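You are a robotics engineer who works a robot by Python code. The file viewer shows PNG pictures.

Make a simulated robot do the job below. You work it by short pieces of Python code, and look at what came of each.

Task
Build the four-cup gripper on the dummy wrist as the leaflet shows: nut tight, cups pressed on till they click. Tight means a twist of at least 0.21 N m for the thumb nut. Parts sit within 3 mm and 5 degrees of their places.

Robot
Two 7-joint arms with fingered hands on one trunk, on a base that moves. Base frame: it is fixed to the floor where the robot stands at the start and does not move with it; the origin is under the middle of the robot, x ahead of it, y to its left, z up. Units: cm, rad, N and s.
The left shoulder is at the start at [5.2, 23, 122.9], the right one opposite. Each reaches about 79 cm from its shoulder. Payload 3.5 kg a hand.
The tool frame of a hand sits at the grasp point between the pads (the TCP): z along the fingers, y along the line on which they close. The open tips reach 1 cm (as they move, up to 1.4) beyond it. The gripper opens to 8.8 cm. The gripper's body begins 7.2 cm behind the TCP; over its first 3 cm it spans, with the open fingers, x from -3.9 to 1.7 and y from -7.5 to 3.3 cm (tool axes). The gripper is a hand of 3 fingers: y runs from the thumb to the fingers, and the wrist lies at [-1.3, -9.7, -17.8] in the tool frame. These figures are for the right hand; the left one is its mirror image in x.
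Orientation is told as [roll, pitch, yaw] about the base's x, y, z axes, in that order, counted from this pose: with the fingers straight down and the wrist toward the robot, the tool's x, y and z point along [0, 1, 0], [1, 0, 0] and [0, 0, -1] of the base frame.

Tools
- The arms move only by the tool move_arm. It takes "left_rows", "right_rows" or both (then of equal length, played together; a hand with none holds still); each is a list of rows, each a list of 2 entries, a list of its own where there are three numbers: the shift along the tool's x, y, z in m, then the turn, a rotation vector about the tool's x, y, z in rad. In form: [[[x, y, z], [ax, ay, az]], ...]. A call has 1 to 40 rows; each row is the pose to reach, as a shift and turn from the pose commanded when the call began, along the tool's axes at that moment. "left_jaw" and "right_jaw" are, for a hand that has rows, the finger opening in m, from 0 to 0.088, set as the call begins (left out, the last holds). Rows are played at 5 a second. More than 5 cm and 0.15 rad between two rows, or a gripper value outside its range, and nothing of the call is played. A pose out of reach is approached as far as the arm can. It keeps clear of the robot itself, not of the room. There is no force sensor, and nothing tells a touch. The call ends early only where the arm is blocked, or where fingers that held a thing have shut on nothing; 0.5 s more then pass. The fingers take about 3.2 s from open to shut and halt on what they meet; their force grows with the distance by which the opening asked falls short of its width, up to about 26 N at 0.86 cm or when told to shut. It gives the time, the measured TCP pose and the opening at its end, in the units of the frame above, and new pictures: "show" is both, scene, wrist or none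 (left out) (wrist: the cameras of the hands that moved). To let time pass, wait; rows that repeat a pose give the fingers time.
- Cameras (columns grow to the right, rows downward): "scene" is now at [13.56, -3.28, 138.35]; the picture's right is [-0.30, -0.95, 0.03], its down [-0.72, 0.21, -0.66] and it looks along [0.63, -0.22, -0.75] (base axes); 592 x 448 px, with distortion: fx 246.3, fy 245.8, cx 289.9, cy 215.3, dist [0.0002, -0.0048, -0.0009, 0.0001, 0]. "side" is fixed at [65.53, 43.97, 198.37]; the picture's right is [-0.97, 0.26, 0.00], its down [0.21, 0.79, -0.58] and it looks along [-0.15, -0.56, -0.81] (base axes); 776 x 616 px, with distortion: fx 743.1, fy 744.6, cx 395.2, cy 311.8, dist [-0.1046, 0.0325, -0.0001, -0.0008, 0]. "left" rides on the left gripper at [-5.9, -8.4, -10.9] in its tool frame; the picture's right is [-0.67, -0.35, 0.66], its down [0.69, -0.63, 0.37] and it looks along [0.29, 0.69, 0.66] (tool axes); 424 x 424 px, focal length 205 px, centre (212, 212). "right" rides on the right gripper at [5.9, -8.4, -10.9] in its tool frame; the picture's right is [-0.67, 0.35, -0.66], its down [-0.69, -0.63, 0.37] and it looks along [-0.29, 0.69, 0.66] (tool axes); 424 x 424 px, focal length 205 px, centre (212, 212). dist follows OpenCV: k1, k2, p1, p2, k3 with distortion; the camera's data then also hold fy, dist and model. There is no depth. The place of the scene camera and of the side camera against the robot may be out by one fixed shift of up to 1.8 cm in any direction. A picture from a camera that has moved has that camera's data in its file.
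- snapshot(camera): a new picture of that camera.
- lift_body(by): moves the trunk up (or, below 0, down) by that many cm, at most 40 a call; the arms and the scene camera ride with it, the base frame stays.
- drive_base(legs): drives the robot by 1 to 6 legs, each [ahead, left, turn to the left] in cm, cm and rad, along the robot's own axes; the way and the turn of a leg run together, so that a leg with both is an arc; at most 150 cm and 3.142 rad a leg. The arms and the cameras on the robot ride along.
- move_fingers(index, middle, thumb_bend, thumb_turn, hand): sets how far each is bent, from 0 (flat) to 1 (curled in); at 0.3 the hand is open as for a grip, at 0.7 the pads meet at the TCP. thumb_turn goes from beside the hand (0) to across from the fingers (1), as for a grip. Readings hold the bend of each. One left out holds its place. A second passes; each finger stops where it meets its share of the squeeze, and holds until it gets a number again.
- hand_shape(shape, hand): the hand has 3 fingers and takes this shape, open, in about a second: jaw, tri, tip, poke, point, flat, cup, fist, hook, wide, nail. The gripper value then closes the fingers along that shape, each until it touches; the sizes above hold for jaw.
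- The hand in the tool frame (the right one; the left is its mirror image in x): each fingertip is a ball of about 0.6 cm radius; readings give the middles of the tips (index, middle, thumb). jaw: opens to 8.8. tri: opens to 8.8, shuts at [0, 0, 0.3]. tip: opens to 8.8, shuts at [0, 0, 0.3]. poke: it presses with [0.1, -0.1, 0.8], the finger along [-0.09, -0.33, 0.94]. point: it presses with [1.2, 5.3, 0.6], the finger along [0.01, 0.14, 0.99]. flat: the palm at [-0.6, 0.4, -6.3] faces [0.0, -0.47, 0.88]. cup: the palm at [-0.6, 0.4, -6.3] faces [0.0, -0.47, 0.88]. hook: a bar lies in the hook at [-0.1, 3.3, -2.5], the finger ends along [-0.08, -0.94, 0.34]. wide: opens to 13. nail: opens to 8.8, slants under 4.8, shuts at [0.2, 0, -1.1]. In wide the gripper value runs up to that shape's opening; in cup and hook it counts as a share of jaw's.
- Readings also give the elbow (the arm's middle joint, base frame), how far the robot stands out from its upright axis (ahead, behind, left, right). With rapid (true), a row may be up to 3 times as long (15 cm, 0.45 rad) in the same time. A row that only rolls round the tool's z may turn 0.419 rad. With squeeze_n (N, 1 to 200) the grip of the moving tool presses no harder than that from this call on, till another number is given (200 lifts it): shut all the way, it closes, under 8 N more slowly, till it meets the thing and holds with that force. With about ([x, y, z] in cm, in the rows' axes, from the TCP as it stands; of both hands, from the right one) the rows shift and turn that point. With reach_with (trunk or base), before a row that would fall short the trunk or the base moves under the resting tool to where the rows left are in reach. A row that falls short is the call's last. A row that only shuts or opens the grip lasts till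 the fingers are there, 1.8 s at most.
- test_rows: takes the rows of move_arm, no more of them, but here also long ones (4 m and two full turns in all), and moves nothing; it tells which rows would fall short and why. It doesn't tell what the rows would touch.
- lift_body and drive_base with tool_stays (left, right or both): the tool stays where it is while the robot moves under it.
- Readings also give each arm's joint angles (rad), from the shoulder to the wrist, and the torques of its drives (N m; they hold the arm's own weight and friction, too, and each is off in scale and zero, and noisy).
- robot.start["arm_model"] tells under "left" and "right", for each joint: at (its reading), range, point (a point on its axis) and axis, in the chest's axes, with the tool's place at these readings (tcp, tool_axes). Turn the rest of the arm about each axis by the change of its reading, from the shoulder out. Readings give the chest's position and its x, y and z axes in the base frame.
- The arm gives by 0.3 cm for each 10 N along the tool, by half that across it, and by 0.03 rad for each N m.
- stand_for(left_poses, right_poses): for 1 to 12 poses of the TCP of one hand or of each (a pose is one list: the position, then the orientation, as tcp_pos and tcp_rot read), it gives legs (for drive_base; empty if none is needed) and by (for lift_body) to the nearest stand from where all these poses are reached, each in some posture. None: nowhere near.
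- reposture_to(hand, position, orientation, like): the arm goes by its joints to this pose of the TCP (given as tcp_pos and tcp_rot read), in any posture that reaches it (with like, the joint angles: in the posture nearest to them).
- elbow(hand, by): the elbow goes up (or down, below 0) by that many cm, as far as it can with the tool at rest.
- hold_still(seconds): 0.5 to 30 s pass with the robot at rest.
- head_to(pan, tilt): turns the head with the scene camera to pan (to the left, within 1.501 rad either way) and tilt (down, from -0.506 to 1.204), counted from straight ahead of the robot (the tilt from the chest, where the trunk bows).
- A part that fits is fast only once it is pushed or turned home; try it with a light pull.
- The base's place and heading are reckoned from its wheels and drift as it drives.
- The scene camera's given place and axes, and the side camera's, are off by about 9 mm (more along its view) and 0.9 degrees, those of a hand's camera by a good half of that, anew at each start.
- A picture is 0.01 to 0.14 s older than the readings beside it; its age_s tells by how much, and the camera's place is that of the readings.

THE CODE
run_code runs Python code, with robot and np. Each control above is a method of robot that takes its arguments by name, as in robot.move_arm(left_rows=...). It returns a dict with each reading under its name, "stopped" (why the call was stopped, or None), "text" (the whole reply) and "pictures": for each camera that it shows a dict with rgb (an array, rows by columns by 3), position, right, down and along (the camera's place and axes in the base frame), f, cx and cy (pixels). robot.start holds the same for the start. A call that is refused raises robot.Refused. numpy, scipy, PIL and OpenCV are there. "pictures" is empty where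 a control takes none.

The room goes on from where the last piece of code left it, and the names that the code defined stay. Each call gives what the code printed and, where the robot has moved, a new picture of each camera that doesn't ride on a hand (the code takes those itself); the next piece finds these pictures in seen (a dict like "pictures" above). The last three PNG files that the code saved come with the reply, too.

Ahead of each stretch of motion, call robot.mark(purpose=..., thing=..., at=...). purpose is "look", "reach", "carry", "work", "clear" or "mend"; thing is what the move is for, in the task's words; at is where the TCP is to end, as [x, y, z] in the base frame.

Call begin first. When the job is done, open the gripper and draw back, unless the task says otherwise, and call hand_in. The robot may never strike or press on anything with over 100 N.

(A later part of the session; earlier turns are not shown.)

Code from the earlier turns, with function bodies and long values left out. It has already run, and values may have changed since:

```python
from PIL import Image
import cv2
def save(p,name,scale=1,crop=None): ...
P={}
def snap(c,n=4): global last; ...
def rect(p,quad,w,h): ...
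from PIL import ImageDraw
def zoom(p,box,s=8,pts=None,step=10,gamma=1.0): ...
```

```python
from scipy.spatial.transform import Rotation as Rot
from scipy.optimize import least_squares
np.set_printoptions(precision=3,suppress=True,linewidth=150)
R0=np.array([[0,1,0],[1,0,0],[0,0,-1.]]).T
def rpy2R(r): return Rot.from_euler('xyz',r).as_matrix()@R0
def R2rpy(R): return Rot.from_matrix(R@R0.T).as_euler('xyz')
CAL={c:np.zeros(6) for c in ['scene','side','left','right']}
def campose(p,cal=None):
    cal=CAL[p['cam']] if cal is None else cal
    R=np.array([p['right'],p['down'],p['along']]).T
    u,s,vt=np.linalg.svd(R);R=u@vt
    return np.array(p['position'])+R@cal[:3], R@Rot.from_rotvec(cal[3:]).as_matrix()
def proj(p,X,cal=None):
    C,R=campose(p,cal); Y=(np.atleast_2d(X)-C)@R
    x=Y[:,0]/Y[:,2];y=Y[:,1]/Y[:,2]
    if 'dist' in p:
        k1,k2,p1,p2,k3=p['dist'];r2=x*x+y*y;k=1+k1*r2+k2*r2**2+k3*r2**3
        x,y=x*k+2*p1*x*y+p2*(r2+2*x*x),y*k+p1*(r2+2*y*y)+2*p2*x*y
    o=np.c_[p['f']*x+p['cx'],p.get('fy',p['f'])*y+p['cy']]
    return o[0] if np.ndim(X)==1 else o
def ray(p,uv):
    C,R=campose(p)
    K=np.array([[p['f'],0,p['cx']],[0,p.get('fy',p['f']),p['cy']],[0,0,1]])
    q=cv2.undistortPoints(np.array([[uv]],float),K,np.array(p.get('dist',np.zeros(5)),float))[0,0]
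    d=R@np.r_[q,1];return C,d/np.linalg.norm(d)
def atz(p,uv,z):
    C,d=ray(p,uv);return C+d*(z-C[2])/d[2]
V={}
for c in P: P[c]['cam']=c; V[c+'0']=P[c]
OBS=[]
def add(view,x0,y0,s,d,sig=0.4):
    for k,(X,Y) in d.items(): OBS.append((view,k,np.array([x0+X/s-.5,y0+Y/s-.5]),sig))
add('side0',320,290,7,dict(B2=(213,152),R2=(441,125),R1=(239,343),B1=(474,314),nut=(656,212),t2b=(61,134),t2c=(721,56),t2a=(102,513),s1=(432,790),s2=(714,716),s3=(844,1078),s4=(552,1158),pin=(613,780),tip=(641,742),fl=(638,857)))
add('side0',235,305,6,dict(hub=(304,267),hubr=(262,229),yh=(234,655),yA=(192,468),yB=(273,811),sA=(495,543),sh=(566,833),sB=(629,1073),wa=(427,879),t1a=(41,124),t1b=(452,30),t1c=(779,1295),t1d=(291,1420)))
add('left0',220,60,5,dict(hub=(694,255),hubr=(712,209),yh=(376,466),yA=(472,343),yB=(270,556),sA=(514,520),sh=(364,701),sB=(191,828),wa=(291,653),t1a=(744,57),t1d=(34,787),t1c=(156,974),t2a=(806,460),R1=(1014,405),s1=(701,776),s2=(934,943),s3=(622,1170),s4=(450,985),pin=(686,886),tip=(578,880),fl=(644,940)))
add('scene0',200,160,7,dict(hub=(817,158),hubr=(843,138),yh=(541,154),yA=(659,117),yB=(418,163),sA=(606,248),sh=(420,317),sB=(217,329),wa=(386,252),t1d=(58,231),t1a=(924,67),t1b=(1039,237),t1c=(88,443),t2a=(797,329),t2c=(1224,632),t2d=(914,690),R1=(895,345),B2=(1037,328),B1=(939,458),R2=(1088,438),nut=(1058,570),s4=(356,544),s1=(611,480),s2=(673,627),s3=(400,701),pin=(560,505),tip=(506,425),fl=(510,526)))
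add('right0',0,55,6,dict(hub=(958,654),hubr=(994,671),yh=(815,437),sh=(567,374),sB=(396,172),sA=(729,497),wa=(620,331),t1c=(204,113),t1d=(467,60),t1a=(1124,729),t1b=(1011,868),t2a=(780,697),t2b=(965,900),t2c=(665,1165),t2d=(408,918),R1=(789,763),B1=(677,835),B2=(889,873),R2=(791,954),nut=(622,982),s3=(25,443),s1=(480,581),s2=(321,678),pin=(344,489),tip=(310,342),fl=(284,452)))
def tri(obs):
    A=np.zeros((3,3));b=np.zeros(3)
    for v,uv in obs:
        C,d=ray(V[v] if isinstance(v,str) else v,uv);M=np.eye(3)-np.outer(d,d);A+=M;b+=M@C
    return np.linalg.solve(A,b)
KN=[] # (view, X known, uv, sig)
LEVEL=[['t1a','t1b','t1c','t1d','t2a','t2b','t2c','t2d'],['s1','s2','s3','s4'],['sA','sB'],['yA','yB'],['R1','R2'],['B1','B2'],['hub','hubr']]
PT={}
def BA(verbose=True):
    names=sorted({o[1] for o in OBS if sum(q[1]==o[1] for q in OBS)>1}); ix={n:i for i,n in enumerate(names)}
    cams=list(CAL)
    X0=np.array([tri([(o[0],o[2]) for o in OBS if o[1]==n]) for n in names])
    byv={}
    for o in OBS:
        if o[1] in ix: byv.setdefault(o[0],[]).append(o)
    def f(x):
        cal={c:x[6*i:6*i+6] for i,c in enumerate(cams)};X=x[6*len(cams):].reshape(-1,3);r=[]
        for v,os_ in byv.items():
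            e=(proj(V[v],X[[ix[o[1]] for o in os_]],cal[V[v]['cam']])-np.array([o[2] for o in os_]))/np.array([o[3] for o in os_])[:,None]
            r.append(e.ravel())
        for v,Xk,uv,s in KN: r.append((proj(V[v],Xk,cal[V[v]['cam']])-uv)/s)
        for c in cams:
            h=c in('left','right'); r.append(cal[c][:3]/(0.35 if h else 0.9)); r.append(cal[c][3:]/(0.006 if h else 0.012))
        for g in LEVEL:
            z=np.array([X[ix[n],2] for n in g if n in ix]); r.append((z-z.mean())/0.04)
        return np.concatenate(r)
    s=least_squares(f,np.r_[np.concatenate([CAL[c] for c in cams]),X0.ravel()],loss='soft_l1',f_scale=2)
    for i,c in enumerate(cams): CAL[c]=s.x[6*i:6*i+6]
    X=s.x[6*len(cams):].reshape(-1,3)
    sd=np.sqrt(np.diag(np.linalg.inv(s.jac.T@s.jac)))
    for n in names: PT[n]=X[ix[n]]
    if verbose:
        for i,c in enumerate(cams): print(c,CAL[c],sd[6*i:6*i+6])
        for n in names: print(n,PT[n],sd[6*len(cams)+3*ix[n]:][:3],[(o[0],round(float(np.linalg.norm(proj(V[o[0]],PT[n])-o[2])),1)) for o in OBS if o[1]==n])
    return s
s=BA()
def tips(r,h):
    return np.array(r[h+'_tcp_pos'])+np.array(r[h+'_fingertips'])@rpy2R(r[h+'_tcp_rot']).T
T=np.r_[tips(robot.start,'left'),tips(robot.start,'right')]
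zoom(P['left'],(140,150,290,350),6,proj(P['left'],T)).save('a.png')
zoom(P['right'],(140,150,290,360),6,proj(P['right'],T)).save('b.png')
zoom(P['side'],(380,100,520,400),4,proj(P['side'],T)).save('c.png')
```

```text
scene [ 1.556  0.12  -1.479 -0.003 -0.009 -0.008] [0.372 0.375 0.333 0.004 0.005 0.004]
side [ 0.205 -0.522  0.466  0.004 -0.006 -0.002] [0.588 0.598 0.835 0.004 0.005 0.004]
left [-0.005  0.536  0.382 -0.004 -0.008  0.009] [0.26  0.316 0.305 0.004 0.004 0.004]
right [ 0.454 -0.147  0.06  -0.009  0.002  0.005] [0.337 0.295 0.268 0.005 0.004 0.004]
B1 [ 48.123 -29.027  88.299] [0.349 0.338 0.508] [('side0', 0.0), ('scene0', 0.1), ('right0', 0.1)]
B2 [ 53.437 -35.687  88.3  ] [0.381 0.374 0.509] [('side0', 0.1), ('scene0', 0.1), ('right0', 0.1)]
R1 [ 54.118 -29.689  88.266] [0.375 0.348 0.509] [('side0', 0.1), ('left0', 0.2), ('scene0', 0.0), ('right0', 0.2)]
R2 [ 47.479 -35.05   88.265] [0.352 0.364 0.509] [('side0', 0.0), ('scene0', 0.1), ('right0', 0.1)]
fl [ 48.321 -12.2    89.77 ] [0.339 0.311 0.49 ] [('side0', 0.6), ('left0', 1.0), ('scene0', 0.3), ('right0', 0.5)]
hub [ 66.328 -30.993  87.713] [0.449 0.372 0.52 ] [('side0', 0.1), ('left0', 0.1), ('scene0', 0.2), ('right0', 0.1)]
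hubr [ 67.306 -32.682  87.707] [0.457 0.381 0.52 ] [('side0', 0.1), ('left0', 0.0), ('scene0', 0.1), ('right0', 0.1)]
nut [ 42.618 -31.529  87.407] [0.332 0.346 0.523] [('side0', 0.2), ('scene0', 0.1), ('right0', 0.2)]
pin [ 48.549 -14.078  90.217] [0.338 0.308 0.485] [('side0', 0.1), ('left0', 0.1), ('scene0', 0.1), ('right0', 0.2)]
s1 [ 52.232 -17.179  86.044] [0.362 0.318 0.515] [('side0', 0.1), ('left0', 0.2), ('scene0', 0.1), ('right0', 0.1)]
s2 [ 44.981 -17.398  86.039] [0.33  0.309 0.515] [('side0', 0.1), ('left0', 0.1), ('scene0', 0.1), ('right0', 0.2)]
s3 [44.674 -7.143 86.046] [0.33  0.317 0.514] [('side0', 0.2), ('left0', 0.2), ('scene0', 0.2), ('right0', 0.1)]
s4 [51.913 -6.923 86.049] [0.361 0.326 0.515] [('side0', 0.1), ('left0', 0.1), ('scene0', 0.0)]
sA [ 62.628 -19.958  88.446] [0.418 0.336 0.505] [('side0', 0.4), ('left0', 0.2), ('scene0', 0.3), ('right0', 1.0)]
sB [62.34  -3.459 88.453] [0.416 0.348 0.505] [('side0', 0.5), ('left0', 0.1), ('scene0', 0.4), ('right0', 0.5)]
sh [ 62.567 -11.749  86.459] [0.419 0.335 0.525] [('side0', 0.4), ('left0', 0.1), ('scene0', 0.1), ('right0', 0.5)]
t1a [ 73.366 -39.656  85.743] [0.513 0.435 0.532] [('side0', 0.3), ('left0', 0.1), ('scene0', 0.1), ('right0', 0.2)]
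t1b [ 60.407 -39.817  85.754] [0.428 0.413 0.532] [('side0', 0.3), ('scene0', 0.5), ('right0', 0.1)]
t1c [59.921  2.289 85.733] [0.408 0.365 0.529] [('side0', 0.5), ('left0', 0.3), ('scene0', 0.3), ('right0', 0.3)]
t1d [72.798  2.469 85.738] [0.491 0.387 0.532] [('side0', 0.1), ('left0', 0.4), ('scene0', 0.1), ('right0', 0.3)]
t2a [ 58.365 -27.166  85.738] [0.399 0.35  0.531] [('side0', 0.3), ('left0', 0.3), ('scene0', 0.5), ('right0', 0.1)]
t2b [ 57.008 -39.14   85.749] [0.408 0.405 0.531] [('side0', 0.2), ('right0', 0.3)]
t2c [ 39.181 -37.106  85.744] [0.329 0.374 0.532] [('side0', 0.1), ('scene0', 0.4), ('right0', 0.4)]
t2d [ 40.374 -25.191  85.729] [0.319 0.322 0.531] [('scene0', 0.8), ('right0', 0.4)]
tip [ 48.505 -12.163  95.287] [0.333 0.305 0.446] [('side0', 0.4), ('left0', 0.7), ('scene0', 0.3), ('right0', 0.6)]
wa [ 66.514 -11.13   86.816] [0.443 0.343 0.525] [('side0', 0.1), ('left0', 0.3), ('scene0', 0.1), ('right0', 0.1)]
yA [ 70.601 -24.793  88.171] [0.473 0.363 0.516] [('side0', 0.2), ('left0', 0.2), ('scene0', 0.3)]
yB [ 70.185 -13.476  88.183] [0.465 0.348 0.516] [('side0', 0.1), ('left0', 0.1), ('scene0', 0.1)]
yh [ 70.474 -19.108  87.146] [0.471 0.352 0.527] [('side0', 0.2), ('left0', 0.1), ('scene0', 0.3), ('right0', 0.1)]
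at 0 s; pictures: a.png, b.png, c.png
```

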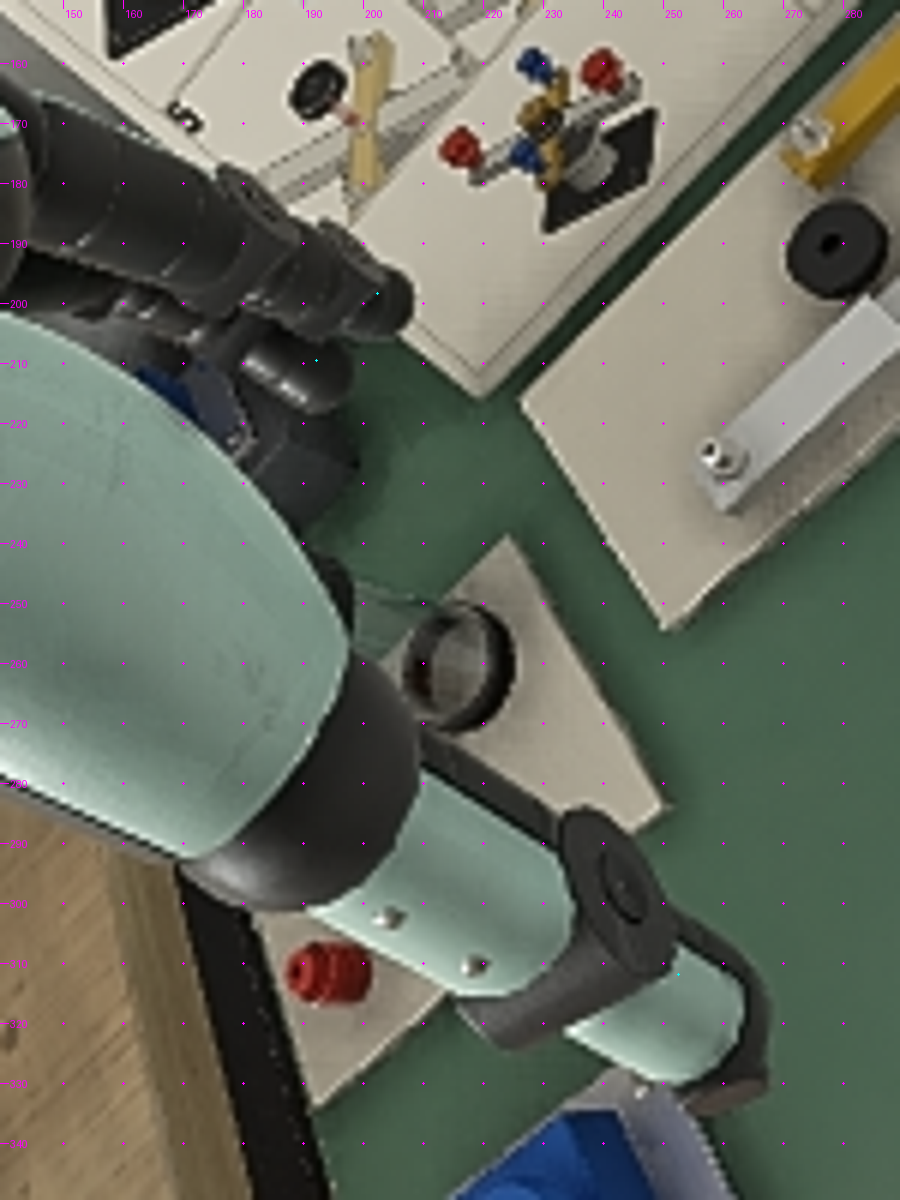

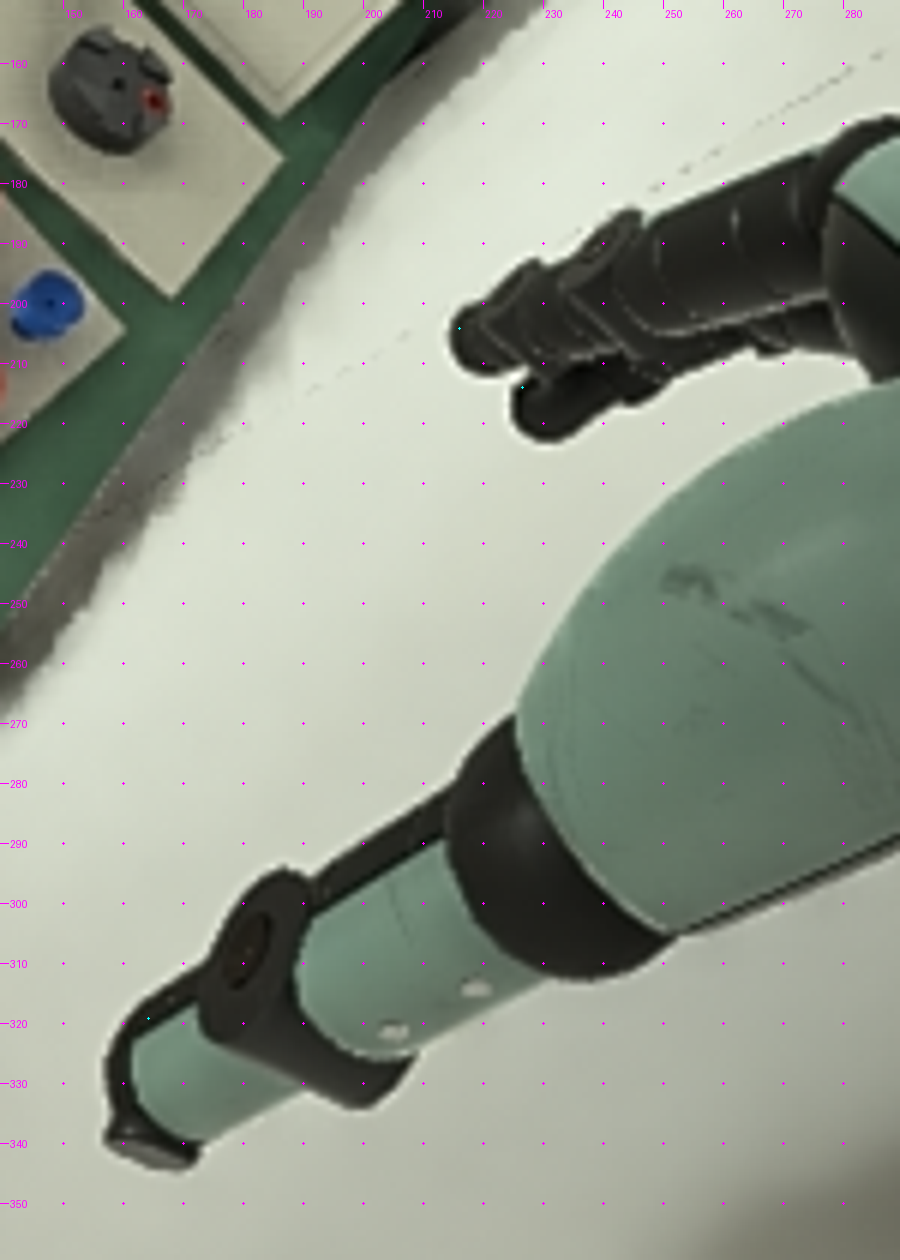

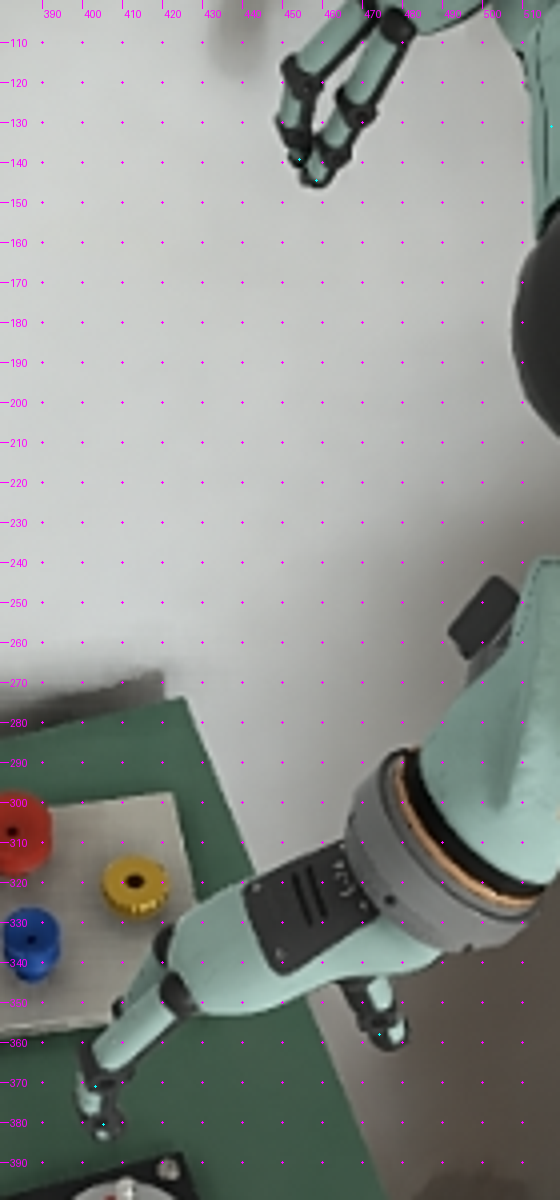

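```python
def z2p(x0,y0,s,X,Y): return np.array([x0+X/s-.5,y0+Y/s-.5])
KN.clear()
nomR=np.array([[0.53,4.85,0.2],[-0.9,5.0,0.3],[0.02,-4.98,0.08]]); nomL=nomR*[-1,1,1]
st=robot.start
TL=np.array(st['left_tcp_pos'])+nomL@rpy2R(st['left_tcp_rot']).T
TR=np.array(st['right_tcp_pos'])+nomR@rpy2R(st['right_tcp_rot']).T
KN+= [('left0',TL[0],z2p(140,150,6,376,301),0.8),('left0',TL[1],z2p(140,150,6,314,375),0.8),('left0',TL[2],z2p(140,150,6,700,1020),2.5)]
KN+= [('right0',TR[0],z2p(140,150,6,488,338),0.8),('right0',TR[1],z2p(140,150,6,550,404),0.8),('right0',TR[2],z2p(140,150,6,174,1062),2.5)]
KN+= [('side0',TL[1],z2p(380,100,4,103,1123),0.8),('side0',TR[0],z2p(380,100,4,318,172),1),('side0',TL[2],z2p(380,100,4,386,1033),1.2)]
s=BA()
def circ(c,r,n=40):
    a=np.linspace(0,2*np.pi,n,endpoint=False);return np.array(c)+r*np.c_[np.cos(a),np.sin(a),0*a]
zt=PT['t1a'][2]
def atH(k,z): return np.r_[PT[k][:2],z]
M=np.r_[circ(PT['fl'],3.15),circ(PT['hub'],3.0),circ(atH('hub',zt),3.0),circ(PT['wa'],1.8),circ(PT['nut'],1.5),circ(atH('R1',zt+3),1.8),circ(atH('R2',zt+3),1.8),circ(atH('B1',zt+3),1.25),circ(atH('B2',zt+3),1.25)]
zoom(P['side'],(235,290,460,510),5,proj(P['side'],M)).save('a.png')
zoom(P['left'],(220,60,424,310),5,proj(P['left'],M)).save('b.png')
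zoom(P['right'],(0,55,200,280),6,proj(P['right'],M)).save('c.png')
```

```text
scene [ 1.43   0.036 -0.926 -0.003 -0.008 -0.006] [0.272 0.262 0.166 0.004 0.004 0.003]
side [ 0.096 -0.511  1.418  0.003 -0.006  0.   ] [0.424 0.401 0.437 0.004 0.004 0.003]
left [-0.022  0.385  0.672 -0.005 -0.006  0.012] [0.079 0.079 0.125 0.004 0.004 0.003]
right [ 0.086 -0.336  0.439 -0.009  0.004  0.007] [0.073 0.083 0.134 0.003 0.003 0.002]
B1 [ 48.215 -28.841  88.396] [0.145 0.096 0.209] [('side0', 0.0), ('scene0', 0.1), ('right0', 0.1)]
B2 [ 53.47  -35.449  88.397] [0.169 0.119 0.21 ] [('side0', 0.1), ('scene0', 0.1), ('right0', 0.2)]
R1 [ 54.158 -29.517  88.369] [0.157 0.102 0.208] [('side0', 0.1), ('left0', 0.1), ('scene0', 0.0), ('right0', 0.1)]
R2 [ 47.564 -34.803  88.367] [0.152 0.11  0.21 ] [('side0', 0.0), ('scene0', 0.1), ('right0', 0.1)]
fl [ 48.451 -12.176  89.853] [0.127 0.082 0.192] [('side0', 0.6), ('left0', 0.9), ('scene0', 0.3), ('right0', 0.5)]
hub [ 66.258 -30.827  87.815] [0.202 0.123 0.221] [('side0', 0.1), ('left0', 0.1), ('scene0', 0.2), ('right0', 0.2)]
hubr [ 67.224 -32.502  87.808] [0.208 0.129 0.221] [('side0', 0.1), ('left0', 0.0), ('scene0', 0.1), ('right0', 0.1)]
nut [ 42.755 -31.307  87.512] [0.14  0.103 0.229] [('side0', 0.2), ('scene0', 0.1), ('right0', 0.1)]
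pin [ 48.674 -14.037  90.297] [0.123 0.075 0.184] [('side0', 0.2), ('left0', 0.2), ('scene0', 0.1), ('right0', 0.1)]
s1 [ 52.316 -17.114  86.16 ] [0.146 0.085 0.199] [('side0', 0.1), ('left0', 0.2), ('scene0', 0.1), ('right0', 0.1)]
s2 [ 45.126 -17.321  86.153] [0.127 0.082 0.198] [('side0', 0.1), ('left0', 0.1), ('scene0', 0.1), ('right0', 0.2)]
s3 [44.845 -7.153 86.16 ] [0.125 0.092 0.197] [('side0', 0.1), ('left0', 0.2), ('scene0', 0.2), ('right0', 0.0)]
s4 [52.02  -6.942 86.166] [0.143 0.097 0.198] [('side0', 0.1), ('left0', 0.2), ('scene0', 0.1)]
sA [ 62.612 -19.885  88.551] [0.177 0.097 0.2  ] [('side0', 0.4), ('left0', 0.2), ('scene0', 0.3), ('right0', 1.0)]
sB [62.361 -3.532 88.559] [0.171 0.108 0.199] [('side0', 0.5), ('left0', 0.1), ('scene0', 0.4), ('right0', 0.5)]
sh [ 62.569 -11.748  86.58 ] [0.179 0.1   0.219] [('side0', 0.4), ('left0', 0.1), ('scene0', 0.1), ('right0', 0.5)]
t1a [ 73.215 -39.417  85.865] [0.249 0.171 0.223] [('side0', 0.2), ('left0', 0.1), ('scene0', 0.1), ('right0', 0.2)]
t1b [ 60.376 -39.553  85.878] [0.203 0.148 0.223] [('side0', 0.3), ('scene0', 0.5), ('right0', 0.1)]
t1c [59.978  2.172 85.858] [0.173 0.123 0.218] [('side0', 0.5), ('left0', 0.2), ('scene0', 0.3), ('right0', 0.4)]
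t1d [72.742  2.328 85.864] [0.224 0.138 0.222] [('side0', 0.1), ('left0', 0.5), ('scene0', 0.1), ('right0', 0.4)]
t2a [ 58.372 -27.021  85.861] [0.174 0.106 0.221] [('side0', 0.3), ('left0', 0.3), ('scene0', 0.5), ('right0', 0.1)]
t2b [ 57.008 -38.873  85.873] [0.193 0.144 0.222] [('side0', 0.2), ('right0', 0.3)]
t2c [ 39.341 -36.819  85.868] [0.143 0.118 0.222] [('side0', 0.1), ('scene0', 0.4), ('right0', 0.4)]
t2d [ 40.546 -25.028  85.853] [0.137 0.101 0.222] [('scene0', 0.8), ('right0', 0.4)]
tip [ 48.635 -12.142  95.328] [0.112 0.074 0.161] [('side0', 0.5), ('left0', 0.9), ('scene0', 0.3), ('right0', 0.8)]
wa [ 66.482 -11.142  86.936] [0.191 0.105 0.22 ] [('side0', 0.1), ('left0', 0.3), ('scene0', 0.2), ('right0', 0.1)]
yA [ 70.507 -24.695  88.268] [0.213 0.123 0.218] [('side0', 0.1), ('left0', 0.1), ('scene0', 0.3)]
yB [ 70.118 -13.478  88.28 ] [0.204 0.111 0.217] [('side0', 0.1), ('left0', 0.1), ('scene0', 0.1)]
yh [ 70.392 -19.056  87.259] [0.211 0.113 0.227] [('side0', 0.1), ('left0', 0.1), ('scene0', 0.3), ('right0', 0.1)]
at 0 s; pictures: a.png, b.png, c.png
```

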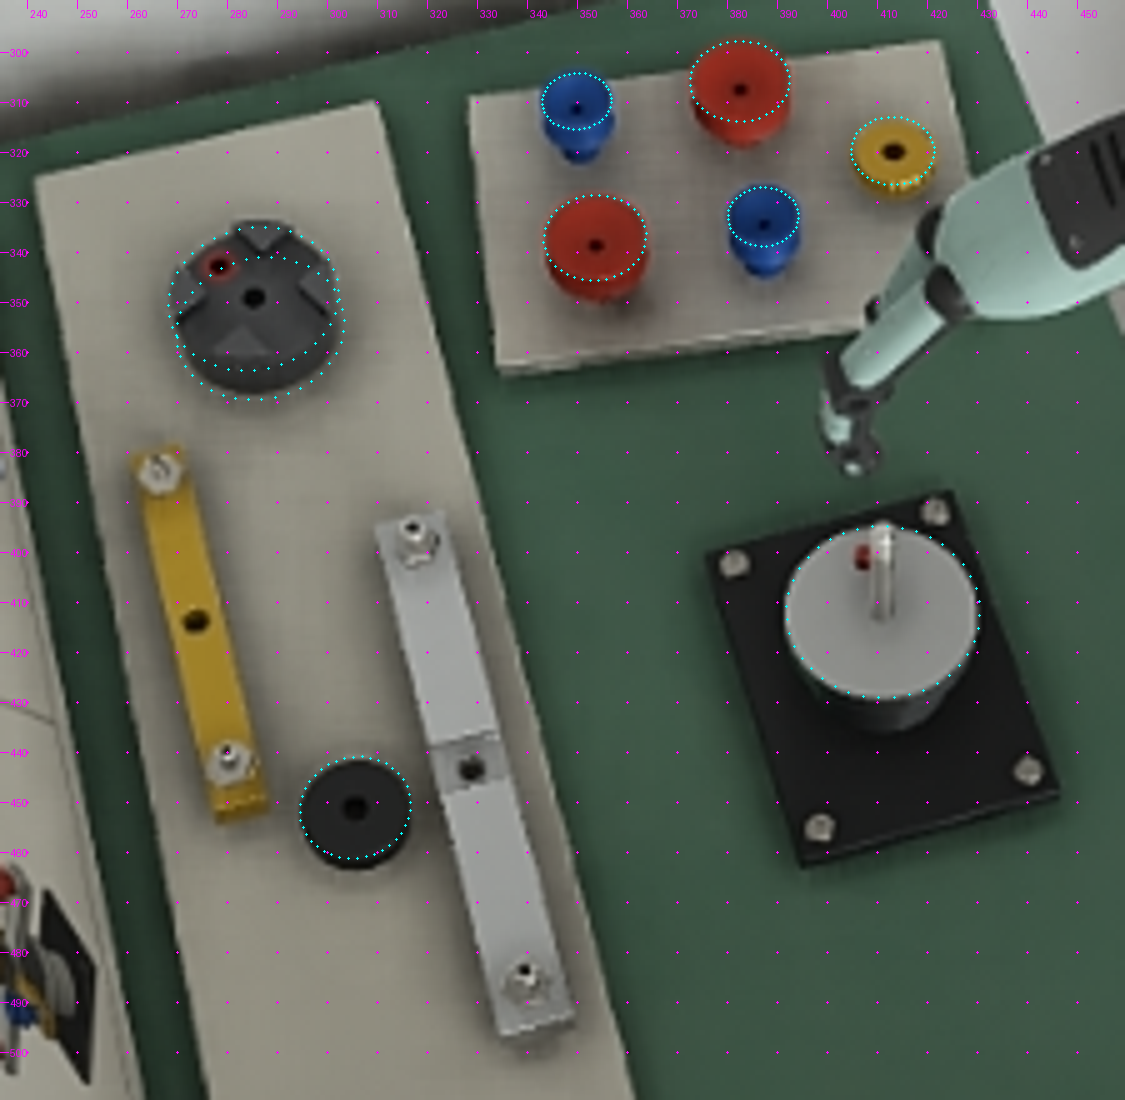

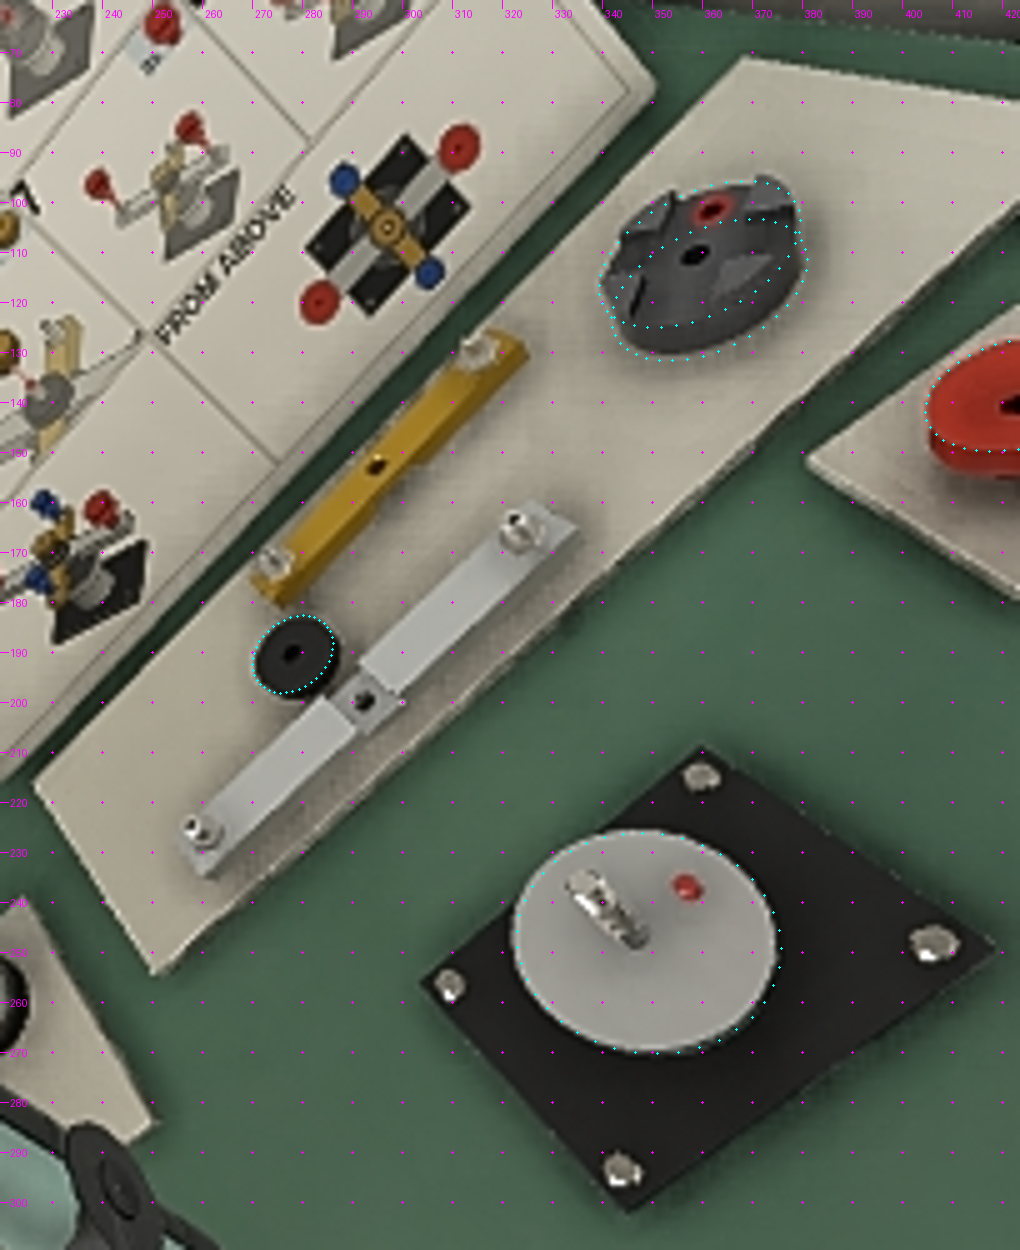

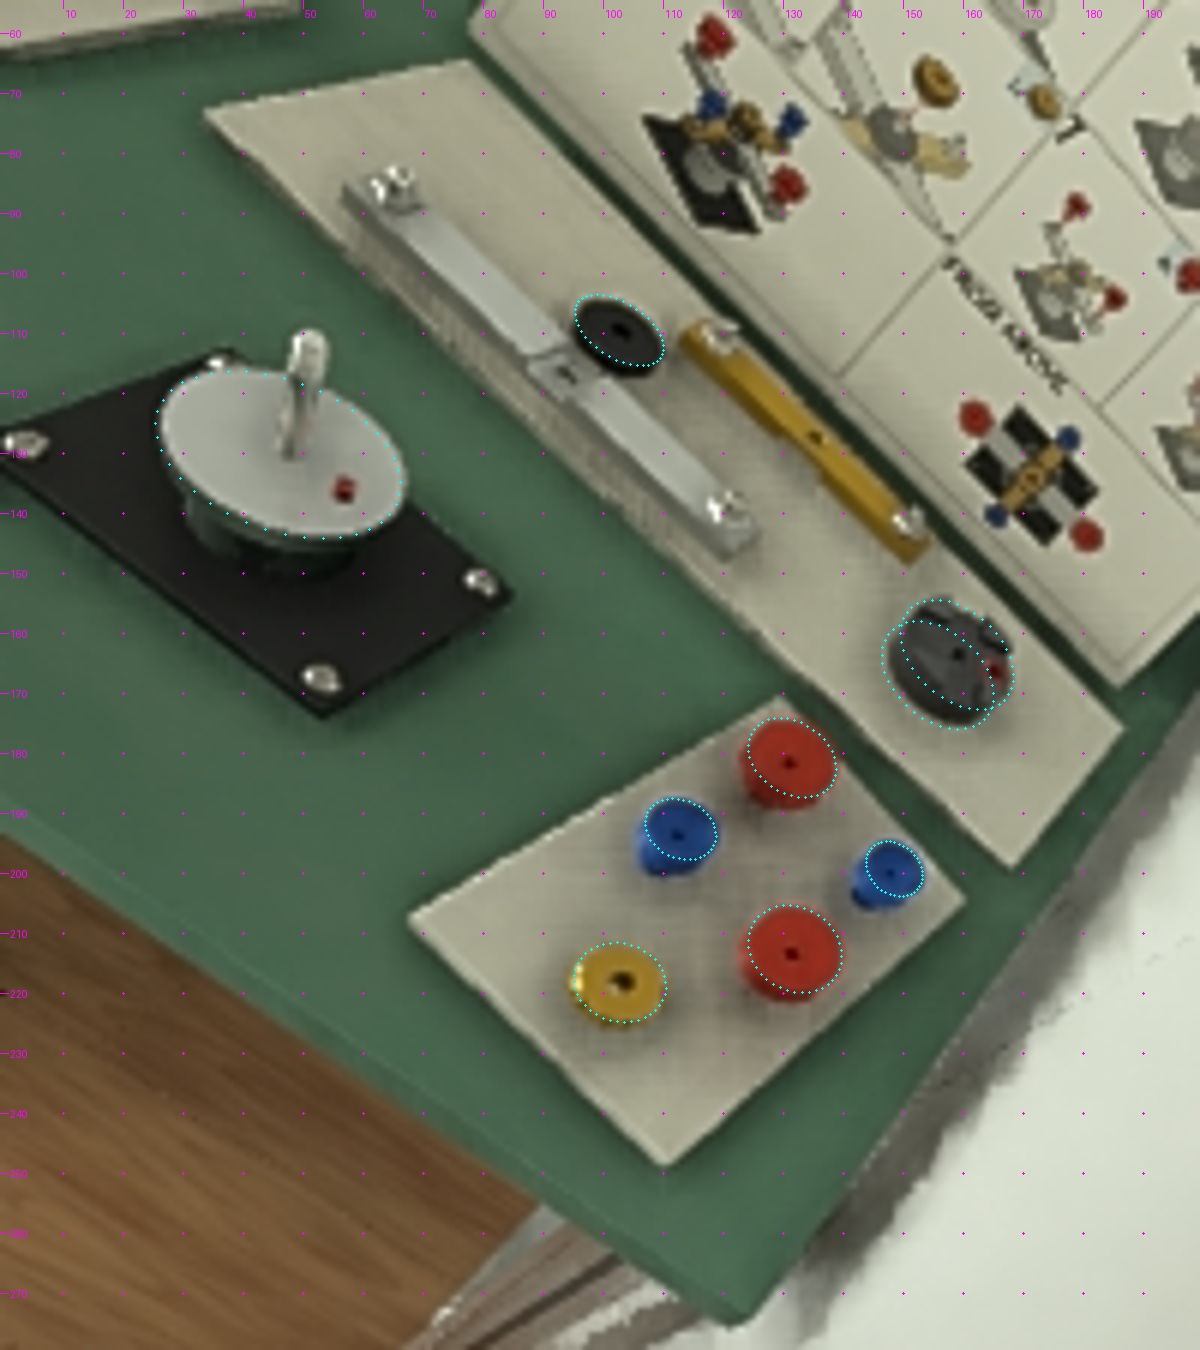

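```python
print('leaflet BR',tri([('side0',(229,336)),('left0',(351,76.5)),('right0',(186,169.5)),('scene0',(324.5,166))]))
print('leaflet BL',tri([('side0',(272,555)),('left0',(220,215.5)),('right0',(77.5,60.5)),('scene0',(202,190))]))
print('leaflet TR',tri([('side0',(101.5,263.5)),('right0',(255,101.5))]))
print('table corner',tri([('side0',(425.5,274)),('right0',(122,275)),('scene0',(399,254))]))
# wall seam in side view and right view
def plane(p,a,b):
    C,d1=ray(p,a);_,d2=ray(p,b);n=np.cross(d1,d2);return n/np.linalg.norm(n),C
n1,C1=plane(P['side'],(321,0),(346,285))
for uv in [(423,77),(350,120),(160,229)]:
    C,d=ray(P['right'],uv);print('seam',C+d*((C1-C)@n1)/(d@n1))
print('floor/wall',atz(P['side'],(540,425),0),atz(P['scene'],(360,400),0))
poses=[[66.3,-30.8,87.6,0,0,0.3],[48.6,-12.1,98,0,0,-0.2],[62.5,-14,87.3,0,0,0],[70.4,-19,87.3,0,0,0],[70.4,-19,97,0,0,0],[48.6,-12.1,98,0,0,1.6],[66.5,-11.1,87,0,0,0.5],[42.7,-31.3,87.5,0,0,0],[53.5,-35.4,88,0,0,0],[48.6,-4,97,0,0,0.5]]
print(robot.stand_for(right_poses=poses)['text'])
for p_ in poses: print(p_,robot.stand_for(right_poses=[p_])['text'])
```

```text
leaflet BR [ 75.785 -37.881  85.553]
leaflet BL [74.833  3.899 85.389]
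leaflet TR [ 90.649 -37.442 111.596]
table corner [ 36.85  -42.63   85.108]
seam [ 52.244 -44.601 137.558]
seam [ 52.276 -44.533 130.748]
seam [ 52.602 -43.364  83.526]
floor/wall [ -1.179 -43.777   0.   ] [ 12.087 -41.225   0.   ]
legs: [[0.0, 0.0, 0.262]]
by: -10.0
[66.3, -30.8, 87.6, 0, 0, 0.3] legs: []
by: -20.0
[48.6, -12.1, 98, 0, 0, -0.2] legs: []
by: 0.0
[62.5, -14, 87.3, 0, 0, 0] legs: []
by: -10.0
[70.4, -19, 87.3, 0, 0, 0] legs: []
by: -20.0
[70.4, -19, 97, 0, 0, 0] legs: [[7.5, 0.0, 0.0]]
by: -10.0
[48.6, -12.1, 98, 0, 0, 1.6] legs: []
by: 0.0
[66.5, -11.1, 87, 0, 0, 0.5] legs: []
by: -20.0
[42.7, -31.3, 87.5, 0, 0, 0] legs: []
by: 0.0
[53.5, -35.4, 88, 0, 0, 0] legs: []
by: 0.0
[48.6, -4, 97, 0, 0, 0.5] legs: []
by: 10.0
at 0 s; pictures: scene, side
```

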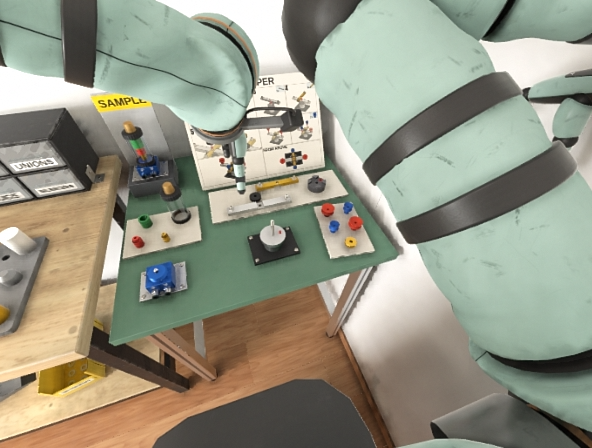

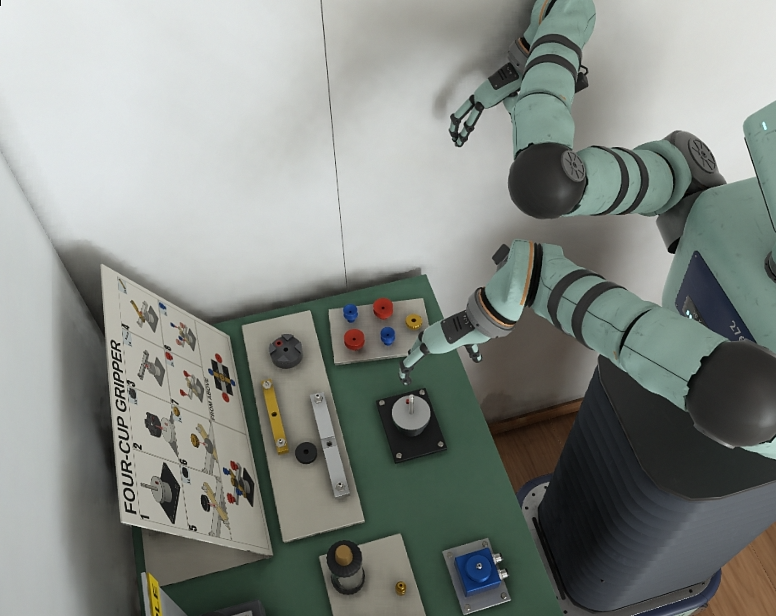

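```python
AM=robot.start['arm_model']
def fk(h,q,chest=None):
    m=AM[h];R=np.eye(3);t=np.zeros(3);pts=[];ax=[]
    for i in range(7):
        p=np.array(m['point'][i]);a=np.array(m['axis'][i]);a/=np.linalg.norm(a)
        pts.append(R@p+t);ax.append(R@a)
        Ri=Rot.from_rotvec(a*(q[i]-m['at'][i])).as_matrix()
        t=t+R@(p-Ri@p);R=R@Ri
    pos=R@np.array(m['tcp'])+t;Rt=R@np.array(m['tool_axes']).T
    pts=np.array(pts);ax=np.array(ax)
    if chest is not None:
        c,A=chest;pos=c+A@pos;Rt=A@Rt;pts=c+pts@A.T;ax=ax@A.T
    return pos,Rt,pts,ax
def chest(r): return np.array(r['chest position']),np.array(r['chest axes']).T
for h in ['left','right']:
    o=fk(h,st[h+'_joint angles'],chest(st));print(o[0],R2rpy(o[1]));print(o[2])
def rel(p0,Ra,p1,Rb): return [list(map(float,Ra.T@(np.array(p1)-p0)/100)),list(map(float,Rot.from_matrix(Ra.T@Rb).as_rotvec()))]
p0=np.array(st['right_tcp_pos']);Ra=rpy2R(st['right_tcp_rot'])
for tgt in [[[45,-30,110,0,0,0],[66.3,-30.8,95,0,0,0.3],[66.3,-30.8,87.6,0,0,0.3]],[[45,-30,110,0,0,0],[53.5,-35.4,88,0,0,0]]]:
    r=robot.test_rows(right_rows=[rel(p0,Ra,t[:3],rpy2R(t[3:])) for t in tgt]);print(r['text'])
print('wood corner',atz(P['scene'],(88,350),85),atz(P['scene'],(88,350),90),'green FL',atz(P['scene'],(109,341),85.2),'base front',atz(P['side'],(517,500),20),atz(P['side'],(517,500),30))
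print('legs',atz(P['scene'],(213,378),0),atz(P['scene'],(186,388),0),atz(P['scene'],(330,337),0))
zoom(P['side'],(470,380,776,616),4,gamma=.6).save('a.png')
zoom(P['scene'],(0,220,440,448),3,gamma=.8,step=20).save('b.png')
```

```text
[ 46.125  -6.023 113.304] [-0.001 -0.001  0.001]
[[  3.634  17.28  119.816]
 [  5.28   22.998 122.966]
 [ 11.894  22.968 129.122]
 [ 28.276  20.35  142.447]
 [ 32.397  12.042 140.014]
 [ 36.41   -4.751 131.069]
 [ 39.73   -4.748 126.683]]
[ 28.884 -38.982 121.759] [-0.002 -0.003 -0.001]
[[  3.635 -17.32  119.811]
 [  5.532 -23.142 122.621]
 [ 13.188 -19.829 126.087]
 [ 31.47  -14.562 135.609]
 [ 28.904 -23.461 138.086]
 [ 19.145 -40.217 139.523]
 [ 22.473 -40.228 135.134]]
right hand would fall short: row 1, 2, 3 (row 1: the arm would meet the robot's body; short by 19.4 cm and 0.0 rad; another posture of the arm reaches the last pose; with reach_with the robot looks for a place from which the rows are in reach)
right fingertips at the last pose, as now bent (base frame): [[70.8, -28.9, 87.6], [71.3, -30.2, 87.5], [61.4, -32.3, 87.7]]
right hand would fall short: row 1, 2 (row 1: the arm would meet the robot's body; short by 19.4 cm and 0.0 rad; another posture of the arm reaches the last pose; with reach_with the robot looks for a place from which the rows are in reach)
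right fingertips at the last pose, as now bent (base frame): [[58.3, -34.9, 88.0], [58.4, -36.3, 87.9], [48.4, -35.4, 88.1]]
wood corner [34.803 28.458 85.   ] [32.742 25.416 90.   ] green FL [35.351 24.72  85.2  ] base front [ 18.65  -16.847  20.   ] [ 21.267 -13.487  30.   ]
legs [40.046 21.698  0.   ] [39.632 33.972  0.   ] [ 40.858 -38.677   0.   ]
at 0 s; pictures: scene, side, a.png, b.png
```

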